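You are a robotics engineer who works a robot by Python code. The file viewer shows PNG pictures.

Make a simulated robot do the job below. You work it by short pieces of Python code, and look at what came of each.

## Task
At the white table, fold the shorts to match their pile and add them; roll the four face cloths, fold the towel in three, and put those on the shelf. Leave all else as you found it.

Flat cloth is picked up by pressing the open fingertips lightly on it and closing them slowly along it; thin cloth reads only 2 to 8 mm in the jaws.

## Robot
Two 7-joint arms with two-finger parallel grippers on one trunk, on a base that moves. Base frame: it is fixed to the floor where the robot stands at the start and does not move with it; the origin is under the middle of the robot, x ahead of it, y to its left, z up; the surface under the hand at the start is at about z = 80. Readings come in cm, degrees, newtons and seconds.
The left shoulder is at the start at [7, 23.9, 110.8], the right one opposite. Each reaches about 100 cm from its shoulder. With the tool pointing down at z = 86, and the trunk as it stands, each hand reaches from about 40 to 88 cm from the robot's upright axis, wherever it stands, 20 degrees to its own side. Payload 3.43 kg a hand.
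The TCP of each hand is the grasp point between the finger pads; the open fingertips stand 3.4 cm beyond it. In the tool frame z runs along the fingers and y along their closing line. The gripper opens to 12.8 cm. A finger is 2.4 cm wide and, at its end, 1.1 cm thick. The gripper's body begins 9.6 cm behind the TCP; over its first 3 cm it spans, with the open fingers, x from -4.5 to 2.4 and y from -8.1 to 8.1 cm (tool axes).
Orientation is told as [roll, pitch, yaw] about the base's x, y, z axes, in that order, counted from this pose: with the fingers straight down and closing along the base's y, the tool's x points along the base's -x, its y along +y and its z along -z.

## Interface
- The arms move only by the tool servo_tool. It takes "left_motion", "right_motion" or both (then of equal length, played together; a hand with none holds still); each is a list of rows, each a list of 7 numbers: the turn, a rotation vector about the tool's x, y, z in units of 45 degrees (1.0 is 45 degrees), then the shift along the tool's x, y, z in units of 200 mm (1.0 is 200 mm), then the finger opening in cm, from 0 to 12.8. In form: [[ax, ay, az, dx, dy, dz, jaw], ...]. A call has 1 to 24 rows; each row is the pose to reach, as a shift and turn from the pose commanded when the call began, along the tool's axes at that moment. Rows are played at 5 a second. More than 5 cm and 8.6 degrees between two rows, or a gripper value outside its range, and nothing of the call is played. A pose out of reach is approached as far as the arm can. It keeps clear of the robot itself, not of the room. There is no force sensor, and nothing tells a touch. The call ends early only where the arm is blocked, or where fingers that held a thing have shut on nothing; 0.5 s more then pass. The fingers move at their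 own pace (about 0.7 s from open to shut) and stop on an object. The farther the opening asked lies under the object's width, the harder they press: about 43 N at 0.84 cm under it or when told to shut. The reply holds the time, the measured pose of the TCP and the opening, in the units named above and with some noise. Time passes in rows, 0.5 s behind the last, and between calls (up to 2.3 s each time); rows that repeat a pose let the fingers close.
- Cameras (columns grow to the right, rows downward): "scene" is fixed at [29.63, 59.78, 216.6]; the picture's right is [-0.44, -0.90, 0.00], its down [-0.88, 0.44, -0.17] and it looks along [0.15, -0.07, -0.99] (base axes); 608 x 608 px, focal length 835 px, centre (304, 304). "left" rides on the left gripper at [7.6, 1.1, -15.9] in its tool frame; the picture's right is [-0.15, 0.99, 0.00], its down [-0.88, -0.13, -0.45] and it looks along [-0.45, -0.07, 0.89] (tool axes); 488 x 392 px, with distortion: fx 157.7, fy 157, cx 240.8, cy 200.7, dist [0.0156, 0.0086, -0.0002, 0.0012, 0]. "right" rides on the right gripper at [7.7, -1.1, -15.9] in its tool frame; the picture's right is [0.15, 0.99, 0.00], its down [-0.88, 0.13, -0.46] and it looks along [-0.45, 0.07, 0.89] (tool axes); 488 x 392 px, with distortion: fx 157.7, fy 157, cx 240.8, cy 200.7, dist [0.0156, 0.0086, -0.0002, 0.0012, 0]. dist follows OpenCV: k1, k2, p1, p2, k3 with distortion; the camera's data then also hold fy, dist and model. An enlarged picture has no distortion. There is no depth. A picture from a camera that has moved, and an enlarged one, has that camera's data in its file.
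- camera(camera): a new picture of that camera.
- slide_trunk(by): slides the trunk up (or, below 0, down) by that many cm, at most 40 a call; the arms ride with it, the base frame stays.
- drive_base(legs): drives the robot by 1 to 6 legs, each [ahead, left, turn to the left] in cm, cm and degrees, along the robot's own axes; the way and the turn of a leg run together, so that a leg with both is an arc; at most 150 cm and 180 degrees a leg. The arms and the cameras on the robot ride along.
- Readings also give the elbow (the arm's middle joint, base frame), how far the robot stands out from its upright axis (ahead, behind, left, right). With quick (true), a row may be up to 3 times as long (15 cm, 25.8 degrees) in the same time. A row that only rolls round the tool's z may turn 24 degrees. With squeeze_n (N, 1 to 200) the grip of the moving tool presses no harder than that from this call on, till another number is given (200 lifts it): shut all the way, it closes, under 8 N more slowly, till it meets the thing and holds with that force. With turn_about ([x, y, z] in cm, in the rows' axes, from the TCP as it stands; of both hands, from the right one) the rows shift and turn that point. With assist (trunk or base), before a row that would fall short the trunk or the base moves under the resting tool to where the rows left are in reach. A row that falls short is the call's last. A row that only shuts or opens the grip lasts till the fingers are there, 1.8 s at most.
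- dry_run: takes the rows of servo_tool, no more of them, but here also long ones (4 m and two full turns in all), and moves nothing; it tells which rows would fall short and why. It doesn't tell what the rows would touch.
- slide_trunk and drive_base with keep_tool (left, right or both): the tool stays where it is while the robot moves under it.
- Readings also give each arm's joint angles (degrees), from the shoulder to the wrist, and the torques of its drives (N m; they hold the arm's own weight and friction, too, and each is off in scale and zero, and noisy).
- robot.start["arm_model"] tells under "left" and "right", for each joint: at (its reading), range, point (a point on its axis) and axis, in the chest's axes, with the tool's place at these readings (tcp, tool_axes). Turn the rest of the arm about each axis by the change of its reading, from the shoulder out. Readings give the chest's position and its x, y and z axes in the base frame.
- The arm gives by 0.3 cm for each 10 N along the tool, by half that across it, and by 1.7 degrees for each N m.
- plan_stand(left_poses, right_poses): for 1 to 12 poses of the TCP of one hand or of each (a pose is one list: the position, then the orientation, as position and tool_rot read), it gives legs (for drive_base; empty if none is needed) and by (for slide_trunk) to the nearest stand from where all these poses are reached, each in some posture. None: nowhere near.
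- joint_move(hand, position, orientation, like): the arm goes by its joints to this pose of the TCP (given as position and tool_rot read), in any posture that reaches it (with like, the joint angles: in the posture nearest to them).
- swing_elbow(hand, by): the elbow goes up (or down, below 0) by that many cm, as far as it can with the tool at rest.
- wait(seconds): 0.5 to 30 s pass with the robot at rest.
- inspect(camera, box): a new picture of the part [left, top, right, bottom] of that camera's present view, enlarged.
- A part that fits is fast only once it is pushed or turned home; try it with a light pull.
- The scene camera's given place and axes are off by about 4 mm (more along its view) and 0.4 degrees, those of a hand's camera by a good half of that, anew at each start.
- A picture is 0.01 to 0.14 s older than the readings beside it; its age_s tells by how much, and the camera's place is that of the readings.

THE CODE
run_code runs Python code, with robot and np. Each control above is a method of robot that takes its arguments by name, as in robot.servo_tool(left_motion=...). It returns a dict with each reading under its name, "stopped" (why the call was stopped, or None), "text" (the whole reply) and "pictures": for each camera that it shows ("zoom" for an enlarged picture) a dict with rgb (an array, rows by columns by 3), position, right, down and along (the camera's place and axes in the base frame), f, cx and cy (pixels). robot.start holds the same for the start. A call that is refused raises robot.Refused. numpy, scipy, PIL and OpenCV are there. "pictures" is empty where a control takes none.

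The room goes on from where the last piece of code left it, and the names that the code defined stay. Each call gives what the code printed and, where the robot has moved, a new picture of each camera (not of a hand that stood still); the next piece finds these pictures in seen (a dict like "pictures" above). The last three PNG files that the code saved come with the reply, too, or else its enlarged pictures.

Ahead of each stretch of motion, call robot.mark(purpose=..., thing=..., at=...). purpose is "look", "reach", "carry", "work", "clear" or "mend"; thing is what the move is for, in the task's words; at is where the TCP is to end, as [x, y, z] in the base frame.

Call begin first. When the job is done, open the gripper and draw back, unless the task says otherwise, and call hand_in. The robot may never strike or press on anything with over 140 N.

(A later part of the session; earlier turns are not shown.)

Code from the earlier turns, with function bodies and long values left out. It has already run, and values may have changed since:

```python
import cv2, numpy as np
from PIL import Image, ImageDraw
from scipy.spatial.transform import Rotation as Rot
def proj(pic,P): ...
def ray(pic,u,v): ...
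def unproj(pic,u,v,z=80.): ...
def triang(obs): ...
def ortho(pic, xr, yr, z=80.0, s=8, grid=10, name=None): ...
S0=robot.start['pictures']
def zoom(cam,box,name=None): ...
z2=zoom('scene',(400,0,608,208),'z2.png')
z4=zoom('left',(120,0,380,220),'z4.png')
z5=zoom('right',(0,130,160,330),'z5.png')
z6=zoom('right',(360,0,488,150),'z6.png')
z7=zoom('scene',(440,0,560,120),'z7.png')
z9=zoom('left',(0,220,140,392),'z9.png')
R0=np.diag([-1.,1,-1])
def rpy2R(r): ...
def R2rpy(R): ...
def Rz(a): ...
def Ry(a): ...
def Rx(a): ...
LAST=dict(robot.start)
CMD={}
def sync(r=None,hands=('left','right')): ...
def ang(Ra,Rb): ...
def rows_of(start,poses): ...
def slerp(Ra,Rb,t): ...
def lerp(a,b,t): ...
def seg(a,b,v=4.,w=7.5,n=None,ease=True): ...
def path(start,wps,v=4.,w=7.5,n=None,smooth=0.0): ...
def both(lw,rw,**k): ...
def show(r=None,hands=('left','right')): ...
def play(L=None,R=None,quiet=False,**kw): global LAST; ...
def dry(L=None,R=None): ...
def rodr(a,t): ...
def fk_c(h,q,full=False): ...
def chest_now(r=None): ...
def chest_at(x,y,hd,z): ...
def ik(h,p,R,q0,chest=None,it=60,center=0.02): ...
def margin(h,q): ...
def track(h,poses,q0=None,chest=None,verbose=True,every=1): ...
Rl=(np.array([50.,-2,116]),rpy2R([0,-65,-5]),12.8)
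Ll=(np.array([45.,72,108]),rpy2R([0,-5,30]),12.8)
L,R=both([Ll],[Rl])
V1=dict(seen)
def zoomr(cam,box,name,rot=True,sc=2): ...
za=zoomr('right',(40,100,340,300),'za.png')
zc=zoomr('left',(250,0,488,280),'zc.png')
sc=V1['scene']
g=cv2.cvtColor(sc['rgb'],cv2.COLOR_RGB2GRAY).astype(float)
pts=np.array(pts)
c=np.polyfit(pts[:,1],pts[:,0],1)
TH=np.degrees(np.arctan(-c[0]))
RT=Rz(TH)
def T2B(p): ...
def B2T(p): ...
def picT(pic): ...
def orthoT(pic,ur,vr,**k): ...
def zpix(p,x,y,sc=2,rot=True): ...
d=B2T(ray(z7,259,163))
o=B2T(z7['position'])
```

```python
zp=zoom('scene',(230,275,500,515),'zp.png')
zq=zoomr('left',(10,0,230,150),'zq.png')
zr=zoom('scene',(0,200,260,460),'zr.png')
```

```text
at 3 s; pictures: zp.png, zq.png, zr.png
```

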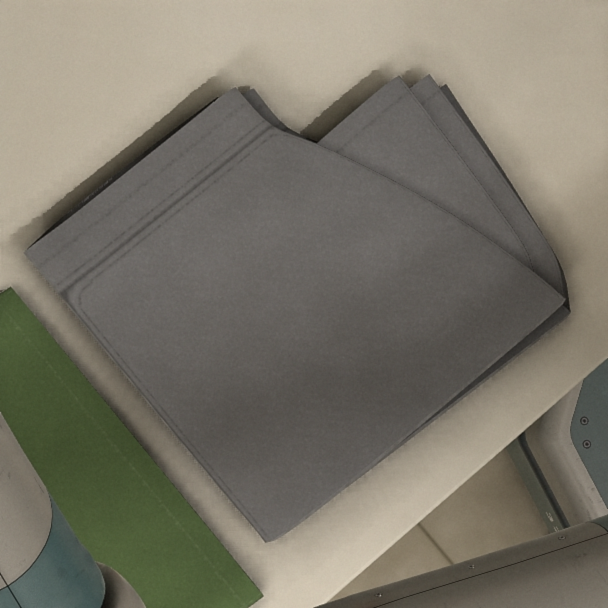

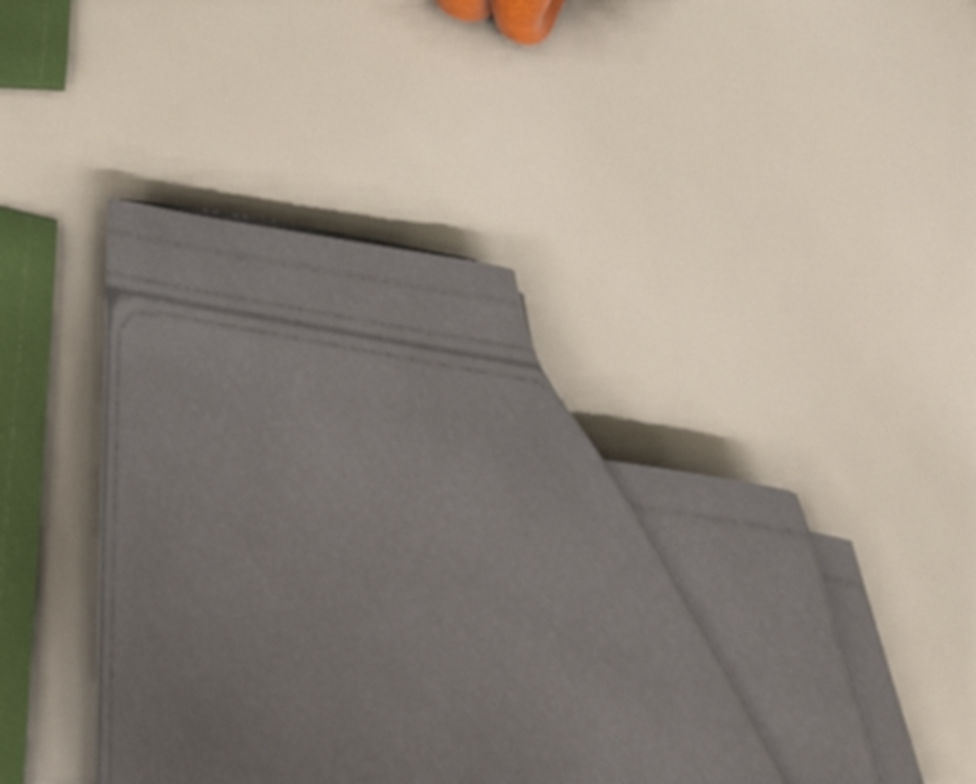

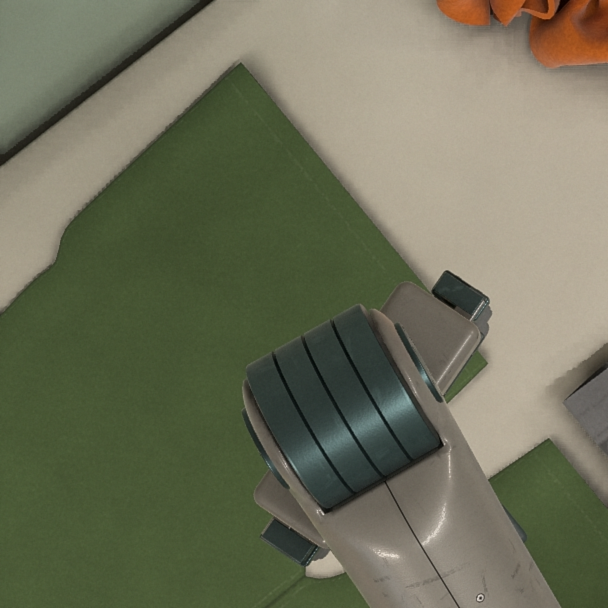

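```python
def tri(name,obs):
    P,e=triang(obs); print(name,np.round(B2T(P),2),np.round(e,2)); return B2T(P)
tri('near hem inner corner',[(zp,10,288),(zq,*zpix(zq,57,218)),(z4,446,270)])
tri('far hem inner',[(zr,487,364),(zq,*zpix(zq,65,90)),(z4,449,328)])
tri('pile waist left',[(zp,26,249),(zq,*zpix(zq,108,199)),(z4,435,295)])
tri('pile waist right',[(zp,237,87),(zq,*zpix(zq,514,269)),(z4,263,352),(z6,363,329)])
tri('pile hem top',[(zp,398,76),(zq,*zpix(zq,797,492)),(z4,156,327),(z6,260,233)])
tri('pile hem 2',[(zp,430,73),(zq,*zpix(zq,851,540)),(z4,139,321),(z6,235,213)])
tri('pile fold right',[(zp,565,300),(z4,54,106)])
tri('pink corner',[(z2,201,512),(S0['right'],281,152)])
tri('pink corner 2',[(z2,539,248),(z5,338,56),(z9,164,107)])
tri('teal corner',[(z2,258,552),(S0['right'],277,134),(z9,316,27)])
for nm,(x,y) in dict(foldleft=(266,542),).items(): print(nm,np.round(B2T(unproj(zp,x,y,83)),1))
for nm,(x,y) in dict(nearhemouter=(263,596)).items(): print(nm,np.round(B2T(unproj(zp,x,y,80)),1))
print('far hem outer',np.round(B2T(unproj(zr,241,63,80)),1))
for nm,(x,y) in dict(nearwaist=(110,573),nearwaist2=(162,590),crotch=(561,374),seamtop=(339,340),farhem=(779,141)).items(): print(nm,np.round(B2T(unproj(zc,*zpix(zc,x,y),80)),1))
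```

```text
near hem inner corner [57.16 53.7  80.35] [0.23 0.32 0.18]
far hem inner [64.01 53.61 80.52] [0.29 0.22 0.08]
pile waist left [58.3  51.2  82.48] [0.08 0.07 0.04]
pile waist right [57.71 32.07 82.46] [0.07 0.31 0.39 0.27]
pile hem top [50.69 22.3  82.19] [0.3  0.32 0.13 0.17]
pile hem 2 [49.38 20.49 81.8 ] [0.15 0.34 0.32 0.19]
pile fold right [31.07 24.38 83.46] [0.01 0.01]
pink corner [59.6   0.37 79.48] [0.11 0.11]
pink corner 2 [ 58.54 -25.89  80.21] [0.46 0.15 0.35]
teal corner [55.5  -0.63 80.08] [0.33 0.14 0.21]
foldleft [31.9 51.3 83. ]
nearhemouter [28.9 53.9 80. ]
far hem outer [92.4 53.9 80. ]
nearwaist [ 41.3 102.8  80. ]
nearwaist2 [40.9 97.9 80. ]
crotch [60.6 72.4 80. ]
seamtop [60.9 95.1 80. ]
farhem [92.6 53.2 80. ]
at 3 s; pictures: none, as the robot has not moved
```

```python
print(LAST['stands out'])
zs=zoom('scene',(408,320,608,608),'zs.png')
for z in (10,20,30):
    print(z,[np.round(unproj(V1['scene'],u,v,z),1) for u,v in ((463,455),(485,484),(540,548),(604,572),(486,436),(604,335))])
# overlay nominal gripper box on start zoom
im=Image.fromarray(z2['rgb']).copy(); dr=ImageDraw.Draw(im)
p=np.array(robot.start['right_position']); Rr=rpy2R(robot.start['right_tool_rot'])
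for zt,yy,col in ((-9.6,8.1,'yellow'),(-9.6,6.5,'red'),(-12.6,6.5,'cyan'),(3.4,7.5,'white')):
    xs=(-4.5,2.4) if zt<0 else (-1.2,1.2)
    c=[proj(z2,p+Rr@np.array([x,y,zt])) for x,y in ((xs[0],-yy),(xs[0],yy),(xs[1],yy),(xs[1],-yy),(xs[0],-yy))]
    dr.line([tuple(a) for a in c],fill=col)
im.save('ov.png')
```

```text
[54.0, 30.0, 80.0, 37.0]
10 [array([10.3, 26.2, 10. ]), array([ 1.8, 24.6, 10. ]), array([-17.2,  19.9,  10. ]), array([-28.8,   8.9,  10. ]), array([11.8, 19. , 10. ]), array([ 20.7, -19.2,  10. ])]
20 [array([11.2, 27.8, 20. ]), array([ 3.2, 26.3, 20. ]), array([-14.9,  21.9,  20. ]), array([-25.9,  11.4,  20. ]), array([12.7, 21. , 20. ]), array([ 21.2, -15.4,  20. ])]
30 [array([12.1, 29.4, 30. ]), array([ 4.5, 28. , 30. ]), array([-12.7,  23.8,  30. ]), array([-23.1,  13.9,  30. ]), array([13.5, 22.9, 30. ]), array([ 21.6, -11.6,  30. ])]
at 3 s; pictures: zs.png, ov.png
```

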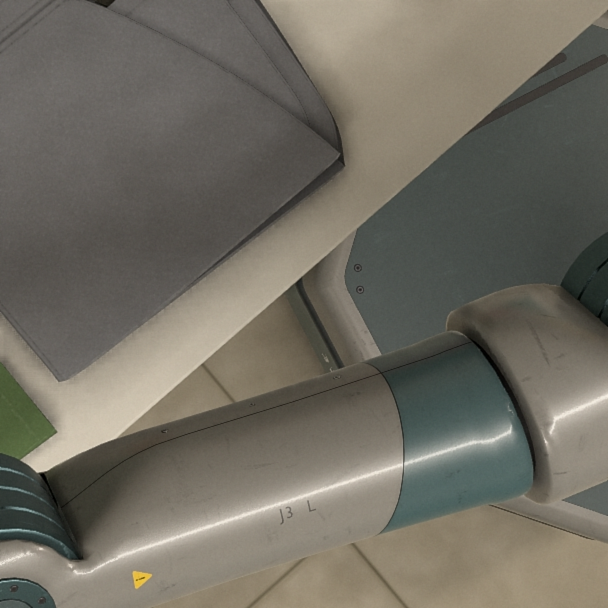

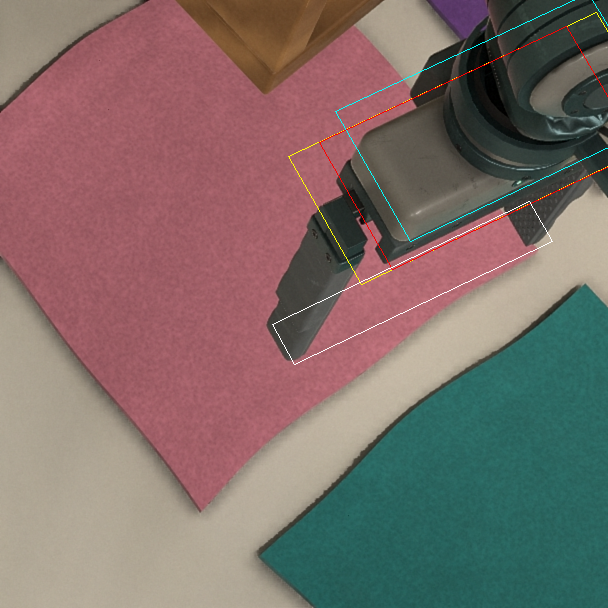

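```python
ZT=80.0
def TP(u,v,h,yaw=0,lu=0,lv=0,jaw=6.):
    """pose by fingertip centre in table frame; h above table; wrist leans lu deg to +u, lv deg to +v"""
    Rr=RT@Rot.from_rotvec([-lv,lu,0],degrees=True).as_matrix()@Rz(yaw)@R0
    return (T2B([u,v,ZT+h])-3.4*Rr[:,2],Rr,jaw)
def tip(pose): 
    q=B2T(pose[0]+3.4*pose[1][:,2]); q[2]-=ZT; return q
def tipm(h,r=None):
    r=r or LAST; return tip((np.array(r[h+'_position']),rpy2R(r[h+'_tool_rot'])))
def chT(u,v,z,hd=0):
    p=T2B([u,v,z]); return p,Rz(TH+hd)
def ik_multi(h,pose,chest,seeds=None):
    seeds=seeds or [LAST[h+'_joint angles'],robot.start[h+'_joint angles'],[70,30,-60,70,70 if h=='left' else -70,-60 if h=='left' else 60,0]]
    out=[]
    for s in seeds:
        q,ep,er,pts=ik(h,pose[0],pose[1],s,chest,it=80); out.append((round(ep+er/3,1),np.round(q),margin(h,q),np.round(B2T(pts[3]))))
    return out
for (ub,zb) in ((12,121),(15,126),(18,126),(12,116)):
    ch=chT(ub,66,zb); print('stand',ub,zb)
    print(' R far',ik_multi('right',TP(89,56.5,0,90),ch)[0])
    print(' L far',ik_multi('left',TP(77.5,99.3,0,-90),ch)[0])
for (ub,zb) in ((-10,121),(-15,121),(-10,126),(-20,121)):
    ch=chT(ub,66,zb); print('stand',ub,zb)
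    print(' R near',ik_multi('right',TP(32,56.5,1.5,90,lu=-35),ch)[0])
    print(' L near',ik_multi('left',TP(44,99.3,1.5,-90,lu=-35),ch)[0])
```

```text
stand 12 121
 R far (np.float64(14.3), array([ 104.,    7., -146.,   89., -101.,   33., -171.]), (1, 3), array([ 61.,  38., 129.]))
 L far (np.float64(0.0), array([ 76.,  45., -90.,  85.,  81., -80., -50.]), (35, 6), array([ 50., 118., 114.]))
stand 15 126
 R far (np.float64(12.4), array([ 100.,    7., -146.,   88., -102.,   33., -171.]), (1, 3), array([ 64.,  38., 131.]))
 L far (np.float64(0.0), array([ 70.,  47., -89.,  88.,  77., -76., -48.]), (39, 6), array([ 51., 119., 116.]))
stand 18 126
 R far (np.float64(10.9), array([ 101.,    7., -146.,   91., -101.,   33., -171.]), (1, 3), array([ 67.,  38., 132.]))
 L far (np.float64(0.0), array([ 70.,  50., -89.,  95.,  76., -76., -44.]), (39, 6), array([ 53., 121., 116.]))
stand 12 116
 R far (np.float64(14.9), array([ 110.,    7., -146.,   92.,  -98.,   33., -171.]), (1, 3), array([ 60.,  38., 128.]))
 L far (np.float64(0.0), array([ 82.,  47., -91.,  87.,  85., -83., -49.]), (32, 6), array([ 50., 119., 112.]))
stand -10 121
 R near (np.float64(1.6), array([  86.,   13., -130.,  143., -148.,   97., -129.]), (1, 4), array([ 39.,  35., 116.]))
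 L near (np.float64(0.0), array([ 59.,  68., -88., 133.,  29., -68., -13.]), (11, 4), array([ 13., 128., 112.]))
stand -15 121
 R near (np.float64(0.0), array([  89.,   18., -128.,  139., -148.,   90., -136.]), (5, 4), array([ 33.,  31., 118.]))
 L near (np.float64(0.0), array([ 62.,  64., -87., 125.,  33., -65., -17.]), (19, 4), array([ 11., 127., 111.]))
stand -10 126
 R near (np.float64(0.0), array([  81.,   13., -134.,  140., -156.,   97., -129.]), (4, 4), array([ 38.,  34., 117.]))
 L near (np.float64(0.0), array([ 53.,  66., -88., 128.,  22., -64., -11.]), (16, 4), array([ 13., 128., 114.]))
stand -20 121
 R near (np.float64(0.0), array([  91.,   21., -127.,  133., -146.,   82., -143.]), (11, 4), array([ 28.,  29., 120.]))
 L near (np.float64(0.0), array([ 65.,  60., -87., 117.,  37., -63., -21.]), (27, 4), array([  8., 125., 111.]))
at 3 s; pictures: none, as the robot has not moved
```

```python
QN=[70,45,-89,88,77,-76,0]
for (ub,vb,zb) in ((14,66,124),(12,66,124),(14,68,124)):
    ch=chT(ub,vb,zb); print('stand',ub,vb,zb)
    print(' R far',ik_multi('right',TP(89,56.5,0,90),ch,[QN])[0])
    print(' R far up',ik_multi('right',TP(88,56.5,10,90),ch,[QN])[0])
    print(' L far',ik_multi('left',TP(77.5,99.3,0,-90),ch,[QN])[0])
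    print(' R apex',ik_multi('right',TP(72,56.5,24,90),ch,[QN])[0])
    print(' L apex',ik_multi('left',TP(67,99.3,14,-90),ch,[QN])[0])
for (ub,zb) in ((-5,124),(-10,124),(-15,124)):
    ch=chT(ub,66,zb); print('stand',ub,zb)
    print(' R near',ik_multi('right',TP(32,56.5,1.5,90,lu=-35),ch,[QN])[0])
    print(' L near',ik_multi('left',TP(44,99.3,1.5,-90,lu=-35),ch,[QN])[0])
    print(' R G2',ik_multi('right',TP(44,99,0,0,lu=-10),ch,[QN])[0])
    print(' L G2',ik_multi('left',TP(58,99,0,0,lu=10),ch,[QN])[0])
```

```text
stand 14 66 124
 R far (np.float64(0.0), array([ 74.,  11., -85.,  51.,  77., -82., -49.]), (33, 6), array([ 62.,  37., 113.]))
 R far up (np.float64(0.0), array([ 84.,  15., -91.,  61.,  86., -86., -43.]), (29, 6), array([ 63.,  34., 120.]))
 L far (np.float64(0.0), array([ 71.,  47., -86.,  87.,  77., -79., -49.]), (36, 6), array([ 51., 119., 114.]))
 R apex (np.float64(0.0), array([103.,  27., -97., 102., 101., -86., -17.]), (29, 6), array([ 59.,  25., 132.]))
 L apex (np.float64(0.0), array([ 88.,  60., -92., 115.,  87., -87., -35.]), (28, 6), array([ 45., 125., 123.]))
stand 12 66 124
 R far (np.float64(0.0), array([ 74.,   7., -83.,  42.,  76., -82., -55.]), (30, 2), array([ 60.,  40., 113.]))
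 R far up (np.float64(0.0), array([ 84.,  12., -89.,  54.,  85., -86., -48.]), (29, 6), array([ 61.,  36., 120.]))
 L far (np.float64(0.0), array([ 71.,  44., -86.,  83.,  78., -79., -51.]), (36, 6), array([ 50., 117., 114.]))
 R apex (np.float64(0.0), array([102.,  26., -97.,  97., 101., -87., -20.]), (28, 6), array([ 58.,  26., 132.]))
 L apex (np.float64(0.0), array([ 88.,  58., -92., 111.,  88., -87., -37.]), (28, 6), array([ 44., 124., 123.]))
stand 14 68 124
 R far (np.float64(0.0), array([ 74.,  13., -85.,  52.,  77., -82., -50.]), (33, 6), array([ 62.,  38., 113.]))
 R far up (np.float64(0.0), array([ 84.,  17., -91.,  63.,  86., -86., -44.]), (29, 6), array([ 62.,  35., 120.]))
 L far (np.float64(0.0), array([ 71.,  45., -87.,  88.,  77., -79., -46.]), (36, 6), array([ 52., 120., 114.]))
 R apex (np.float64(0.0), array([103.,  30., -98., 103., 101., -87., -18.]), (28, 6), array([ 59.,  26., 132.]))
 L apex (np.float64(0.0), array([ 88.,  57., -93., 115.,  87., -86., -32.]), (29, 6), array([ 46., 126., 123.]))
stand -5 124
 R near (np.float64(2.7), array([  64.,   17., -119.,  143.,   20., -114.,   37.]), (1, 4), array([ 39.,  32., 104.]))
 L near (np.float64(0.0), array([ 47.,  70., -83., 137.,  20., -69., -10.]), (7, 4), array([ 15., 129., 112.]))
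 R G2 (np.float64(13.6), array([ 71., -22., -98.,  61.,  67., -87.,  99.]), (1, 2), array([ 38.,  61., 111.]))
 L G2 (np.float64(0.0), array([ 74.,  42., -90.,  77.,  87., -85.,  35.]), (30, 6), array([ 34., 116., 115.]))
stand -10 124
 R near (np.float64(0.0), array([  68.,   23., -116.,  142.,   21., -106.,   32.]), (2, 4), array([ 34.,  28., 108.]))
 L near (np.float64(0.0), array([ 51.,  67., -82., 130.,  25., -67., -14.]), (14, 4), array([ 12., 128., 112.]))
 R G2 (np.float64(15.5), array([ 72., -22., -98.,  52.,  69., -83.,  92.]), (1, 2), array([ 33.,  61., 112.]))
 L G2 (np.float64(0.0), array([ 74.,  35., -89.,  62.,  87., -86.,  27.]), (29, 6), array([ 32., 112., 114.]))
stand -15 124
 R near (np.float64(0.0), array([  67.,   28., -109.,  137.,   23., -100.,   22.]), (7, 4), array([ 28.,  25., 108.]))
 L near (np.float64(0.0), array([ 54.,  63., -82., 122.,  30., -64., -18.]), (22, 4), array([ 10., 126., 112.]))
 R G2 (np.float64(17.4), array([ 73., -22., -99.,  44.,  71., -80.,  85.]), (1, 2), array([ 28.,  61., 113.]))
 L G2 (np.float64(0.0), array([ 74.,  26., -85.,  42.,  85., -88.,  16.]), (27, 6), array([ 30., 105., 114.]))
at 3 s; pictures: none, as the robot has not moved
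```

```python
def trunk(by,**k):
    global LAST
    LAST=robot.slide_trunk(by=float(by),**k); sync(); show()
def baseT(r=None):
    r=r or LAST; x,y,hd=r['robot x, y, heading']; q=B2T([x,y,0]); return np.array([q[0],q[1],hd-TH])
def drive_to(u,v,hd=0,**k):
    global LAST
    x,y,h0=LAST['robot x, y, heading']; g=T2B([u,v,0]); d=Rz(h0).T@(g-np.array([x,y,0])); turn=TH+hd-h0
    # legs with a turn are arcs: invert the arc
    a=np.radians(turn)
    if abs(a)>1e-3:
        A=np.array([[np.sin(a),-(1-np.cos(a))],[1-np.cos(a),np.sin(a)]])/a; d2=np.linalg.solve(A,d[:2])
    else: d2=d[:2]
    LAST=robot.drive_base(legs=[[float(d2[0]),float(d2[1]),float(turn)]],**k); sync(); show(); print('baseT',np.round(baseT(),1))
    return LAST
def mark(purpose,thing,pose): robot.mark(purpose=purpose,thing=thing,at=[round(float(x),1) for x in (pose[0] if isinstance(pose,tuple) else pose)])
mark('reach','shorts',TP(77.5,99.3,12,-90))
trunk(13)
V2={'right':robot.camera(camera='right')['pictures']['right']}
zd=zoomr('right',(20,60,340,300),'zd.png')
ze=zoomr('left',(200,0,488,300),'ze.png')
```

```text
left [44.95, 71.91, 121.09] [0.1, -4.8, 29.9] gap 12.8 err [0. 0. 0.] 0.0 q [124.0, 83.6, -94.1, 81.7, 86.6, -115.6, 26.4] elb [13.8, 66.2, 128.2]
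right [49.9, -2.09, 128.97] [0.2, -64.9, -5.3] gap 12.8 err [0. 0. 0.] 0.0 q [135.0, 12.0, -98.5, 137.2, -109.8, 99.5, -51.7] elb [37.4, -29.7, 153.7]
t 5.6 base [0.33, 0.15, -0.0] chest [0.37, 0.31, 123.82] stopped None
at 6 s; pictures: scene, right, left, zd.png, ze.png
```

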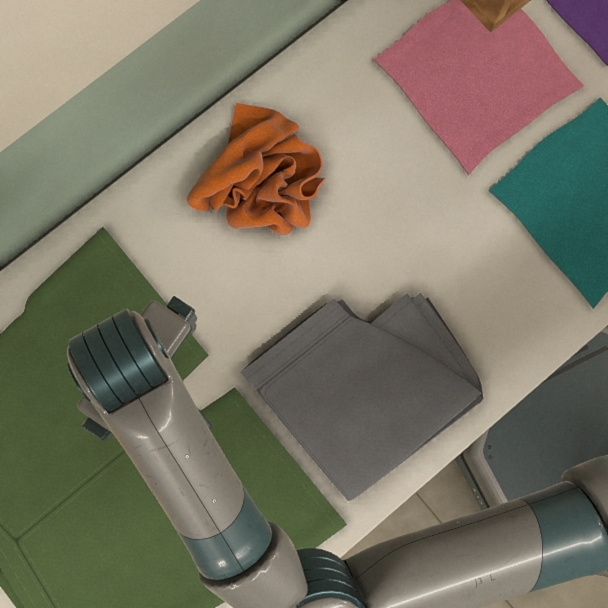

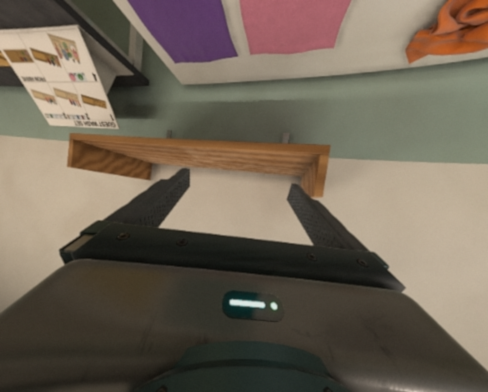

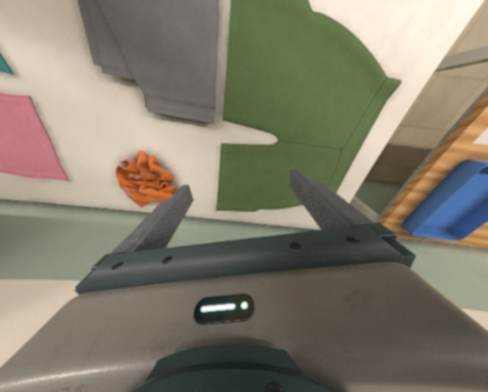

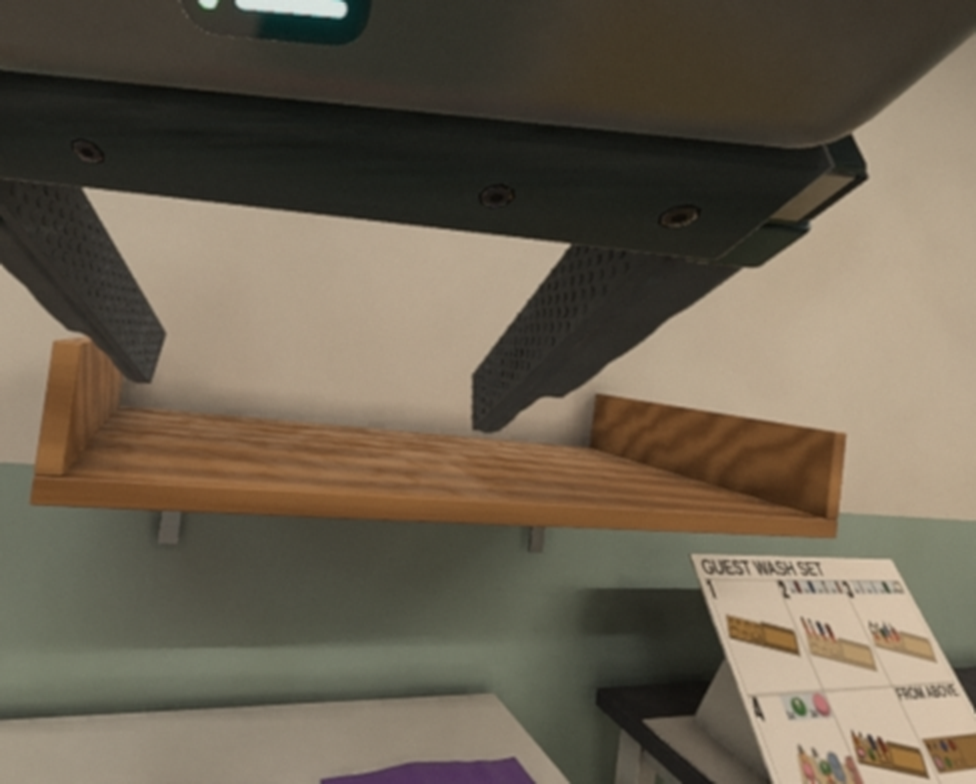

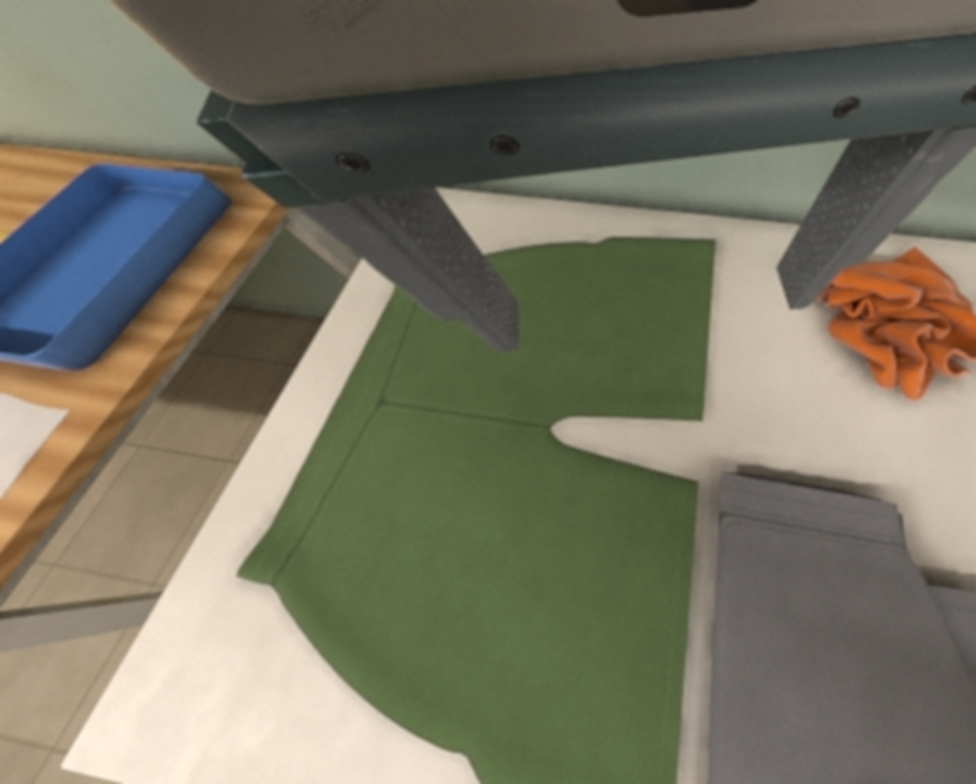

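```python
tri('shelf right front bottom',[(za,*zpix(za,897,477)),(zd,*zpix(zd,835,536))])
tri('shelf right front top',[(za,*zpix(za,899,459)),(zd,*zpix(zd,837,519))])
tri('panel top right',[(za,*zpix(za,906,371)),(zd,*zpix(zd,845,435))])
tri('left front bottom',[(z7,259,163),(zd,*zpix(zd,32,504))])
for nm,(x,y) in dict(back_right=(591,447),back_left=(118,407),front_left_in=(64,476),front_right_in=(827,518)).items():
    print(nm,np.round(B2T(unproj(zd,*zpix(zd,x,y),118.0)),1))
orthoT(ze,(20,105),(40,125),name='o1.png',s=10)
# left hand to its pre-grasp posture (as it will stand after the drive)
def rel_now(pose,stand):
    x,y,h0=LAST['robot x, y, heading']; g=T2B([stand[0],stand[1],0]); Rr=Rz(h0-TH-stand[2])
    return (Rr@(pose[0]-g)+np.array([x,y,0]),Rr@pose[1],pose[2])
Lp=rel_now(TP(72,99.3,20,-90,jaw=5.),(14,66,0))
L=path(CMD['left'],[Lp]); print(np.round(tip(Lp),1),len(L)); print(track('left',L,verbose=False)); d=dry(L)
```

```text
shelf right front bottom [ 66.61 -77.4  116.42] [0.04 0.04]
shelf right front top [ 66.53 -77.29 118.2 ] [0.04 0.04]
panel top right [ 66.45 -77.01 126.89] [0. 0.]
left front bottom [ 67.9   -1.53 115.73] [0.19 0.19]
back_right [ 99.7 -78.8 118. ]
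back_left [ 96.9  -3.8 118. ]
front_left_in [ 67.3  -3.5 118. ]
front_right_in [ 67.4 -77.3 118. ]
[64.6 18.7 20. ] 18
(array([ 98.22327732,  54.63631726, -96.67411969, 104.89115059,
        94.61386491, -88.87720515, -40.07267106]), np.float64(0.0), (1, 6))
every row is in reach
at 6 s; pictures: scene, o1.png
```

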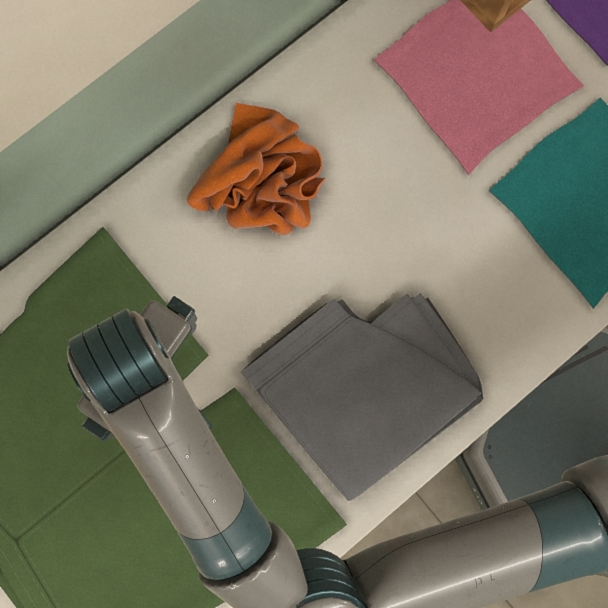

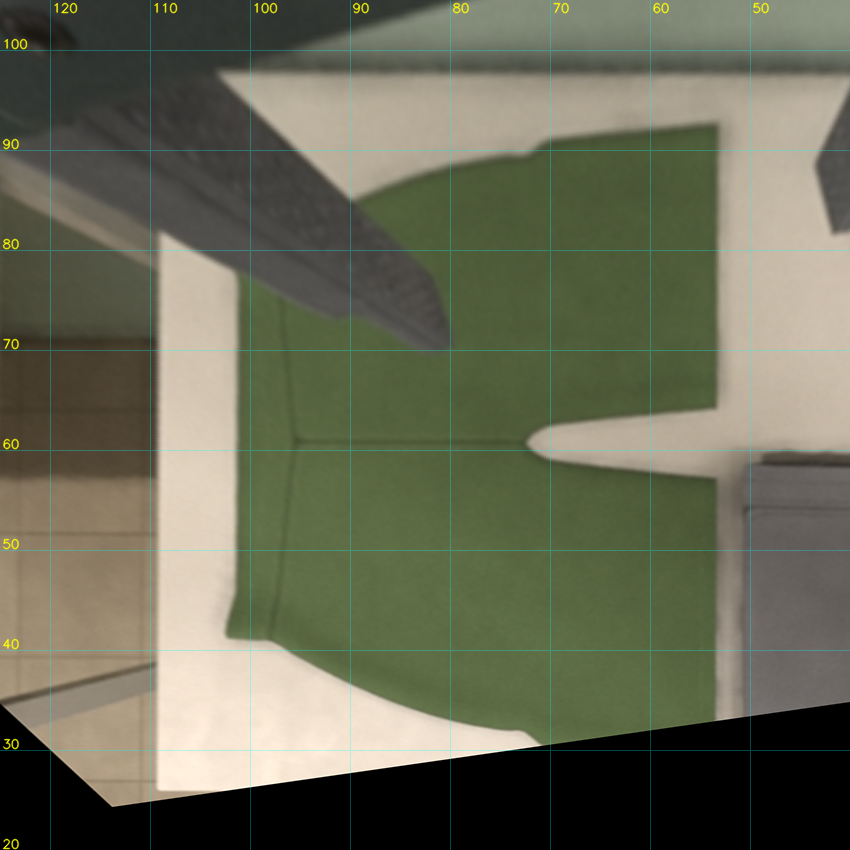

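```python
mark('reach','shorts',TP(77.5,99.3,12,-90))
play(L)
drive_to(13,66)
print(LAST['text'])
```

```text
left [58.41, 33.42, 103.41] [0.2, 0.0, -90.1] gap 4.99 err [ 0.08 -0.03  0.01] 0.2 q [101.2, 54.8, -100.3, 105.9, 95.6, -87.1, -39.7] elb [33.9, 57.1, 128.6]
t 9.8 base [0.33, 0.15, -0.0] chest [0.47, 0.15, 123.81] stopped None
left [45.31, 113.78, 103.43] [0.2, -0.1, -76.2] gap 4.99 err [0. 0. 0.] 0.0 q [101.2, 55.0, -100.2, 106.0, 95.6, -87.1, -39.6] elb [15.9, 130.9, 128.6]
right [45.54, 77.24, 129.06] [0.2, -64.9, 8.6] gap 12.8 err [0. 0. 0.] 0.0 q [135.2, 11.7, -98.3, 137.0, -109.5, 99.6, -51.8] elb [39.9, 47.6, 153.8]
t 14.1 base [-3.28, 67.35, 13.9] chest [-2.99, 67.63, 123.81] stopped None
baseT [12.8 66.2  0.2]
time_s: 14.1
left_position: [45.31, 113.78, 103.43]
left_tool_rot: [0.2, -0.1, -76.2]
left_finger_gap: 4.99
left_joint angles: [101.2, 55.0, -100.2, 106.0, 95.6, -87.1, -39.6]
left_joint torques: [20.33, -3.22, 12.1, -0.47, -0.01, -0.18, 0.15]
left_elbow: [15.9, 130.9, 128.6]
right_position: [45.54, 77.24, 129.06]
right_tool_rot: [0.2, -64.9, 8.6]
right_finger_gap: 12.8
right_joint angles: [135.2, 11.7, -98.3, 137.0, -109.5, 99.6, -51.8]
right_joint torques: [15.86, 3.65, 3.12, -2.82, -1.28, 0.77, -0.5]
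right_elbow: [39.9, 47.6, 153.8]
trunk travel left (down, up): [-71.9, 22.1]
robot x, y, heading: [-3.28, 67.35, 13.9]
stands out: [65.0, 30.0, 65.0, 37.0]
chest position: [-2.99, 67.63, 123.81]
chest axes: [[0.9713, 0.2379, -0.0036], [-0.2379, 0.9713, -0.002], [0.0031, 0.0028, 1.0]]
at 14 s; pictures: scene, right, left
```

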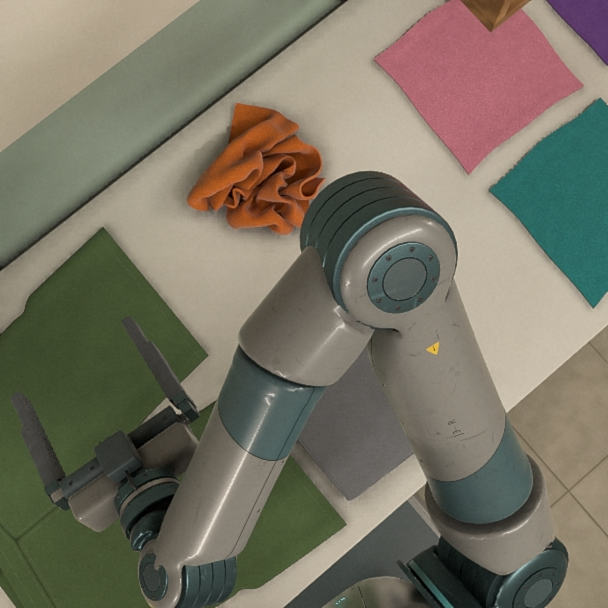

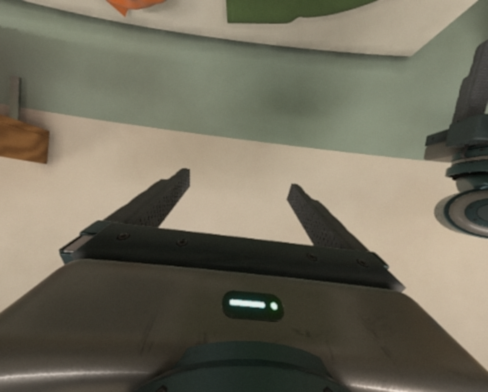

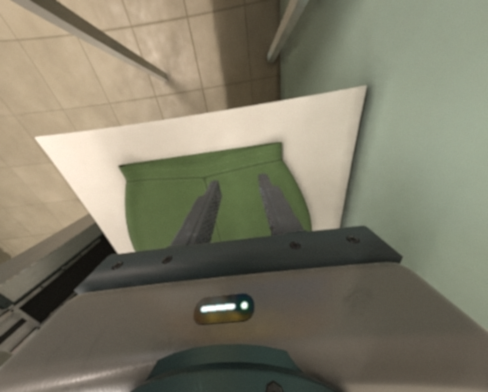

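```python
V3=dict(seen)
orthoT(V3['left'],(25,105),(70,120),name='o1.png',s=12,grid=5)
tgt=TP(72,56.5,20,90)
q1,ep,er,pts=ik('right',tgt[0],tgt[1],QN); print(np.round(q1),ep,er)
q0=np.array(LAST['right_joint angles']); c,Rc=chest_now()
for t in np.linspace(0,1,11):
    p,Rr,pts,axs=fk_c('right',q0+(q1-q0)*t,True); P=Rc@p+c; Rw=Rc@Rr
    print(round(t,1),'tip',np.round(B2T(P+3.4*Rw[:,2])),'wrist',np.round(B2T(Rc@pts[5]+c)),'elbow',np.round(B2T(Rc@pts[3]+c)))
```

```text
[ 98.  28. -96. 101.  96. -86. -17.] 1.888293221827313e-14 3.619924941958607e-08
0.0 tip [ 65.  64. 128.] wrist [ 41.  66. 139.] elbow [ 50.  37. 154.]
0.1 tip [ 59.  66. 117.] wrist [ 44.  66. 139.] elbow [ 52.  36. 152.]
0.2 tip [ 50.  71. 113.] wrist [ 47.  66. 139.] elbow [ 53.  34. 149.]
0.3 tip [ 43.  78. 116.] wrist [ 50.  66. 139.] elbow [ 55.  33. 147.]
0.4 tip [ 43.  86. 124.] wrist [ 53.  65. 138.] elbow [ 56.  32. 145.]
0.5 tip [ 51.  90. 131.] wrist [ 57.  64. 137.] elbow [ 57.  31. 142.]
0.6 tip [ 65.  90. 133.] wrist [ 60.  63. 136.] elbow [ 58.  30. 139.]
0.7 tip [ 77.  84. 128.] wrist [ 63.  62. 134.] elbow [ 58.  29. 137.]
0.8 tip [ 84.  75. 117.] wrist [ 66.  60. 132.] elbow [ 59.  28. 134.]
0.9 tip [ 81.  65. 106.] wrist [ 69.  59. 130.] elbow [ 59.  26. 132.]
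1.0 tip [ 72.  57. 100.] wrist [ 72.  57. 127.] elbow [ 59.  25. 129.]
at 14 s; pictures: o1.png
```

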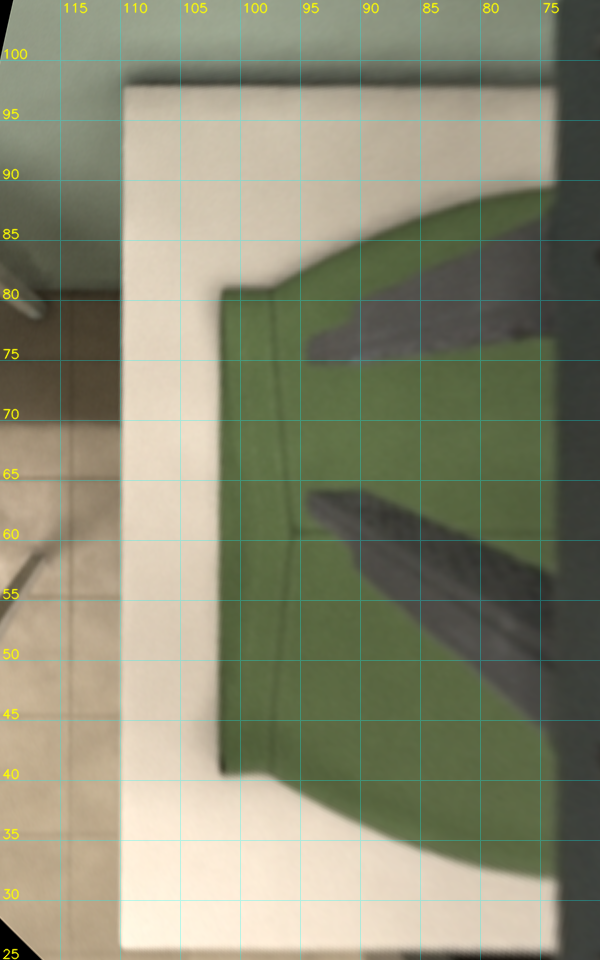

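```python
Lp=TP(77.5,99.5,3,-90,jaw=5.)
mark('reach','shorts',Lp)
play(path(CMD['left'],[Lp]))
def jmove(h,pose,like=None):
    global LAST
    a=dict(hand=h,position=[float(x) for x in pose[0]],orientation=[float(x) for x in R2rpy(pose[1])])
    if like is not None: a['like']=[float(x) for x in like]
    LAST=robot.joint_move(**a); CMD[h]=(pose[0],pose[1],CMD[h][2]); show(hands=(h,))
    if np.linalg.norm(np.array(LAST[h+'_position'])-pose[0])>0.6: sync(hands=(h,)); print(LAST['text'])
tgt=TP(75,56.5,17,90)
q1,ep,er,pts=ik('right',tgt[0],tgt[1],QN)
mark('reach','shorts',tgt)
jmove('right',tgt,q1)
```

```text
left [51.76, 114.98, 86.41] [0.1, -0.1, -76.2] gap 4.99 err [ 0.02 -0.04  0.01] 0.2 q [85.5, 46.2, -104.0, 88.6, 86.9, -72.5, -46.7] elb [21.8, 127.7, 120.5]
t 15.9 base [-3.28, 67.35, 13.9] chest [-2.93, 67.56, 123.73] stopped None
right [59.5, 72.61, 100.36] [0.2, 0.1, 103.7] gap 12.8 err [ 0.01 -0.04 -0.04] 0.2 q [92.8, 26.4, -93.9, 95.6, 92.1, -87.1, -20.8] elb [51.6, 39.5, 125.8]
t 22.4 base [-3.28, 67.35, 13.8] chest [-2.83, 67.53, 124.08] stopped None
at 22 s; pictures: scene, right, left
```

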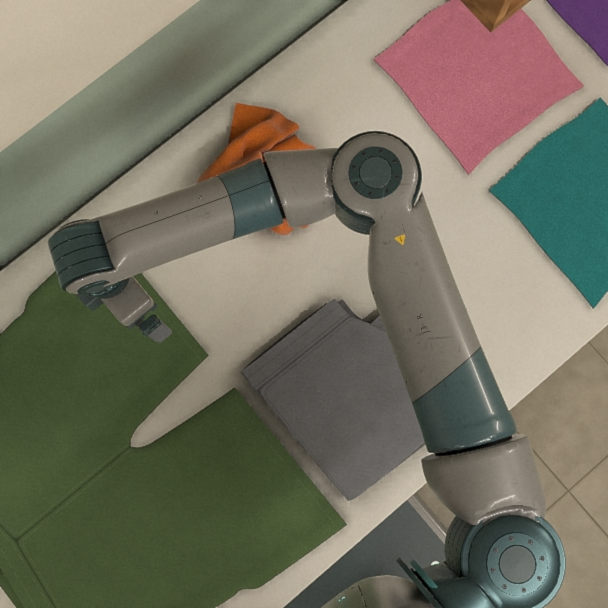

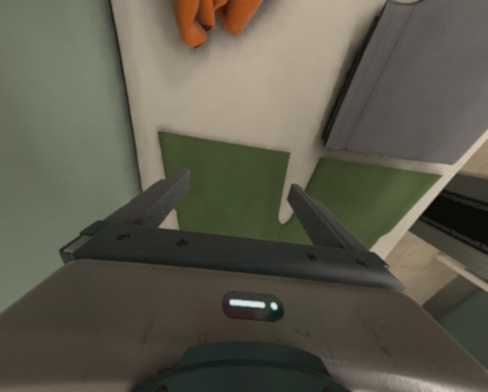

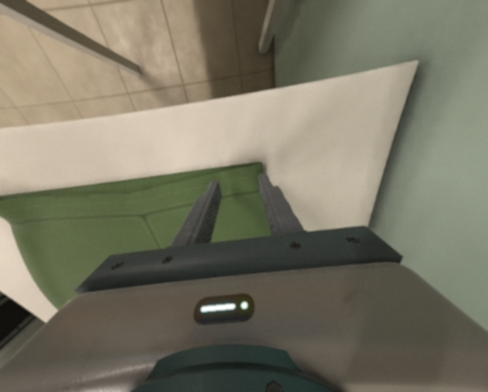

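```python
V4=dict(seen)
zf=zoom('left',(170,120,330,250)); zg=zoom('right',(100,80,330,240))
Image.fromarray(zf['rgb']).resize((976,784),Image.LANCZOS).save('zf.png')
orthoT(zg,(55,102),(45,75),name='o1.png',s=18,grid=5)
orthoT(zf,(65,90),(88,110),name='o2.png',s=30,grid=5)
```

```text
at 22 s; pictures: zf.png, o1.png, o2.png
```

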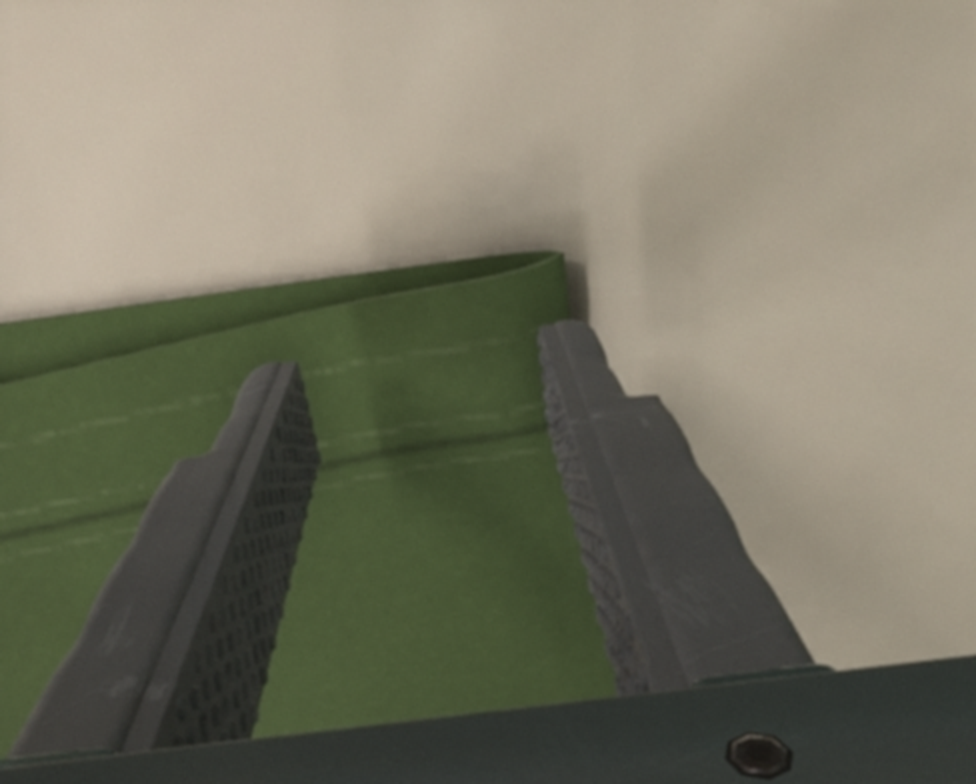

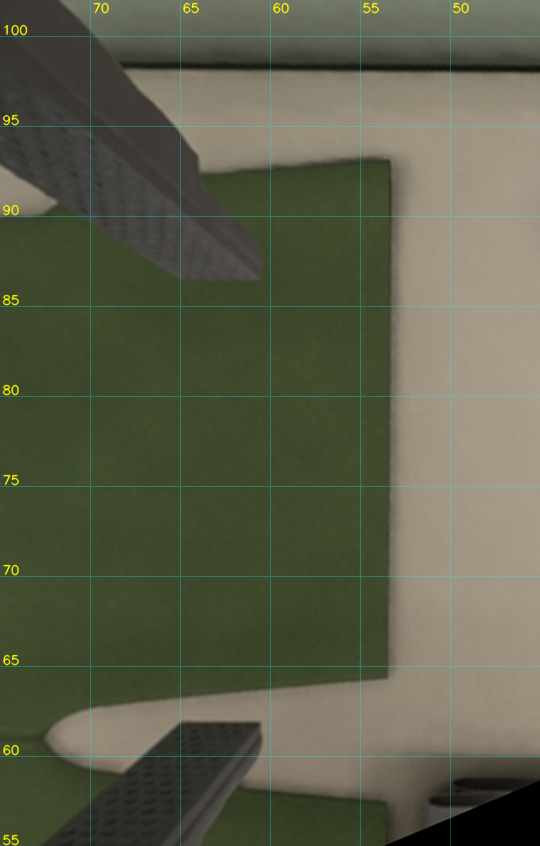

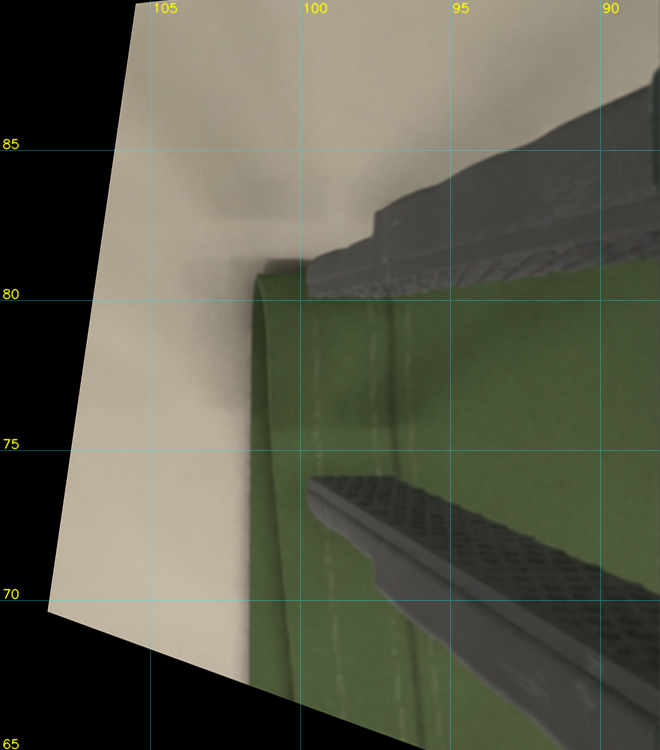

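```python
Rg=TP(89.4,56.0,0.0,90,jaw=5.); Lg=TP(78.8,99.0,0.0,-90,lu=3,jaw=5.)
R=path(CMD['right'],[TP(88.5,56.0,5,90,jaw=5.),TP(89.4,56.0,1.0,90,jaw=5.)],v=3,smooth=2)
R+=seg(R[-1],Rg,n=3)
L=path(CMD['left'],[TP(78.8,99.0,1.0,-90,lu=3,jaw=5.)],n=len(R)-3); L+=seg(L[-1],Lg,n=3)
d=dry(L,R)
mark('reach','shorts',Rg)
t0=dict(LAST)
play(L,R)
for h in ('left','right'): print(h,np.round(tipm(h),2),t0[h+'_joint torques'],LAST[h+'_joint torques'])
```

```text
every row is in reach
left [53.32, 114.82, 83.62] [-3.1, 0.1, -76.2] gap 4.99 err [ 0.02 -0.06  0.22] 0.2 q [82.3, 41.8, -103.6, 80.1, 89.2, -73.0, -51.1] elb [24.2, 125.7, 118.8]
right [73.59, 75.53, 83.68] [-0.1, 0.1, 103.7] gap 4.9 err [-0.01 -0.04  0.28] 0.1 q [78.2, 10.6, -94.3, 49.0, 85.1, -77.3, -50.6] elb [50.8, 51.1, 115.2]
t 25.0 base [-3.28, 67.35, 13.8] chest [-2.88, 67.54, 124.1] stopped None
left [78.8  98.94  0.22] [23.36, 1.32, 11.47, 0.01, -0.05, -0.15, 0.09] [22.38, 1.13, 10.17, -0.03, -0.06, -0.08, 0.04]
right [89.38 55.96  0.28] [25.55, 0.8, 7.64, 0.77, -0.49, 0.01, -0.29] [25.87, 0.37, 2.88, 1.16, -0.47, -0.01, -0.34]
at 25 s; pictures: scene, right, left
```

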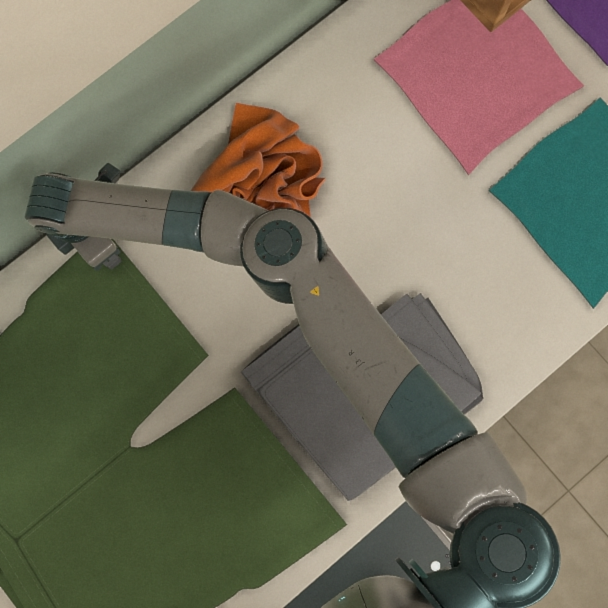

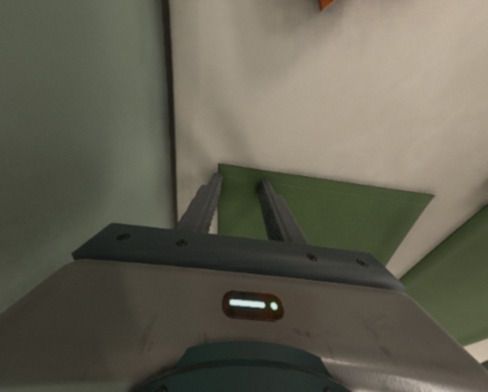

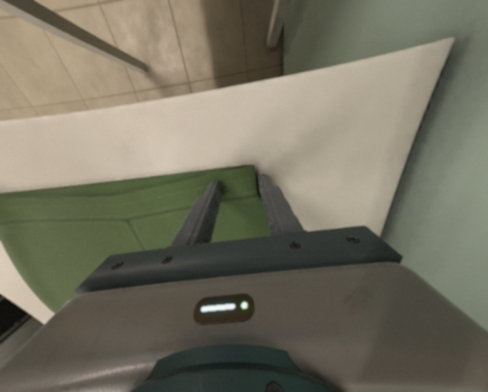

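```python
def tips(cam,name=None,box=(175,125,305,230)):
    p=zoom(cam,box)
    if name: Image.fromarray(p['rgb']).resize((976,784),Image.LANCZOS).save(name)
    return p
def tips2(name='t.png',box=(165,115,315,235)):
    a=zoom('left',box); b=zoom('right',box)
    im=np.hstack([a['rgb'][::-1,::-1],b['rgb'][::-1,::-1]]); Image.fromarray(im).resize((int(im.shape[1]*1.4),int(im.shape[0]*1.4)),Image.LANCZOS).save(name); return a,b
a,b=tips2()
```

```text
at 25 s; pictures: t.png
```

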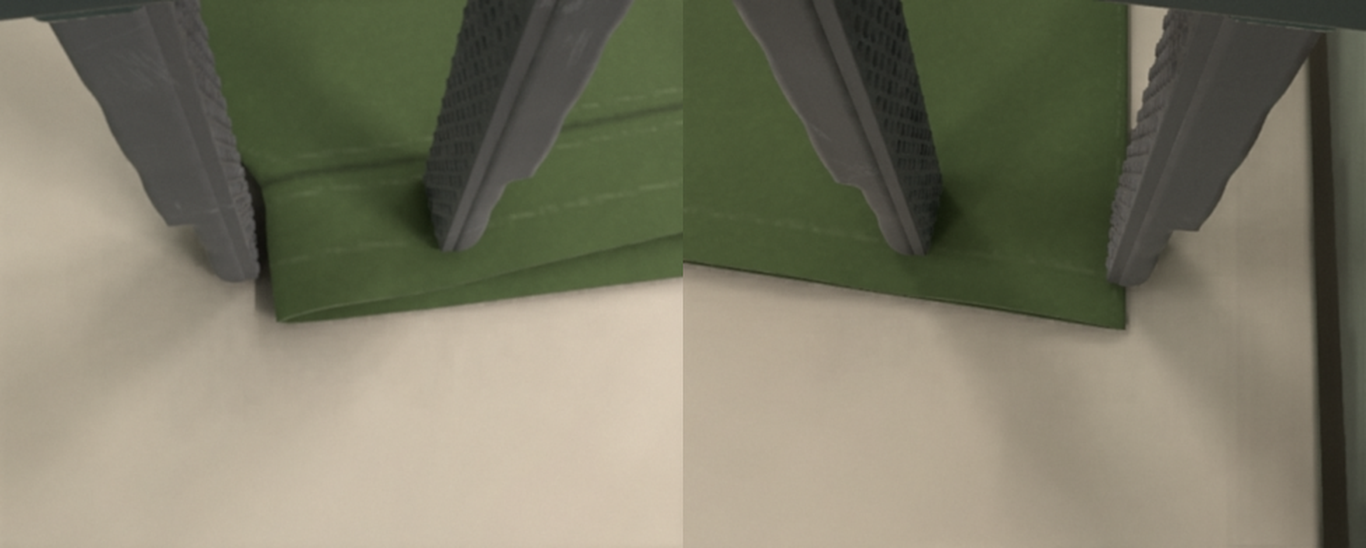

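```python
def closing(start,dirT,keep=1.0,step=0.55,dz=0.0,hold=2):
    """close jaws; the finger on side dirT (unit vec, table frame) stays put by share keep"""
    p,Rr,j=start; js=list(np.linspace(j,1.3,max(2,int(np.ceil((j-1.3)/step))+1))[1:])+[0.65,0.0]
    d=T2B(dirT); out=[]
    for jj in js:
        f=(j-max(jj,0.5))/(j-0.5)
        out.append((p+d*keep*(j-max(jj,0.5))/2+np.array([0,0,dz*f]),Rr,jj))
    return out+[out[-1]]*hold
L=closing(CMD['left'],(-1,0,0),dz=0.05); R=closing(CMD['right'],(-1,0,0))
mark('reach','shorts',R[-1])
play(L,R)
for h in ('left','right'): print(h,np.round(tipm(h),2))
a,b=tips2()
```

```text
left [51.3, 114.24, 83.73] [-3.0, 0.0, -76.1] gap 0.99 err [ 0.19 -0.11  0.28] 0.2 q [83.3, 44.2, -104.8, 85.7, 88.3, -72.4, -47.8] elb [22.8, 126.8, 119.2]
right [71.55, 75.13, 83.69] [-0.3, -0.1, 103.9] gap 0.66 err [0.13 0.09 0.29] 0.4 q [79.3, 13.9, -96.7, 57.6, 85.8, -76.2, -45.3] elb [51.2, 48.7, 115.6]
t 32.5 base [-3.28, 67.35, 13.8] chest [-2.89, 67.54, 123.79] stopped None
left [76.71 98.85  0.33]
right [87.32 56.06  0.29]
at 33 s; pictures: scene, right, left, t.png
```

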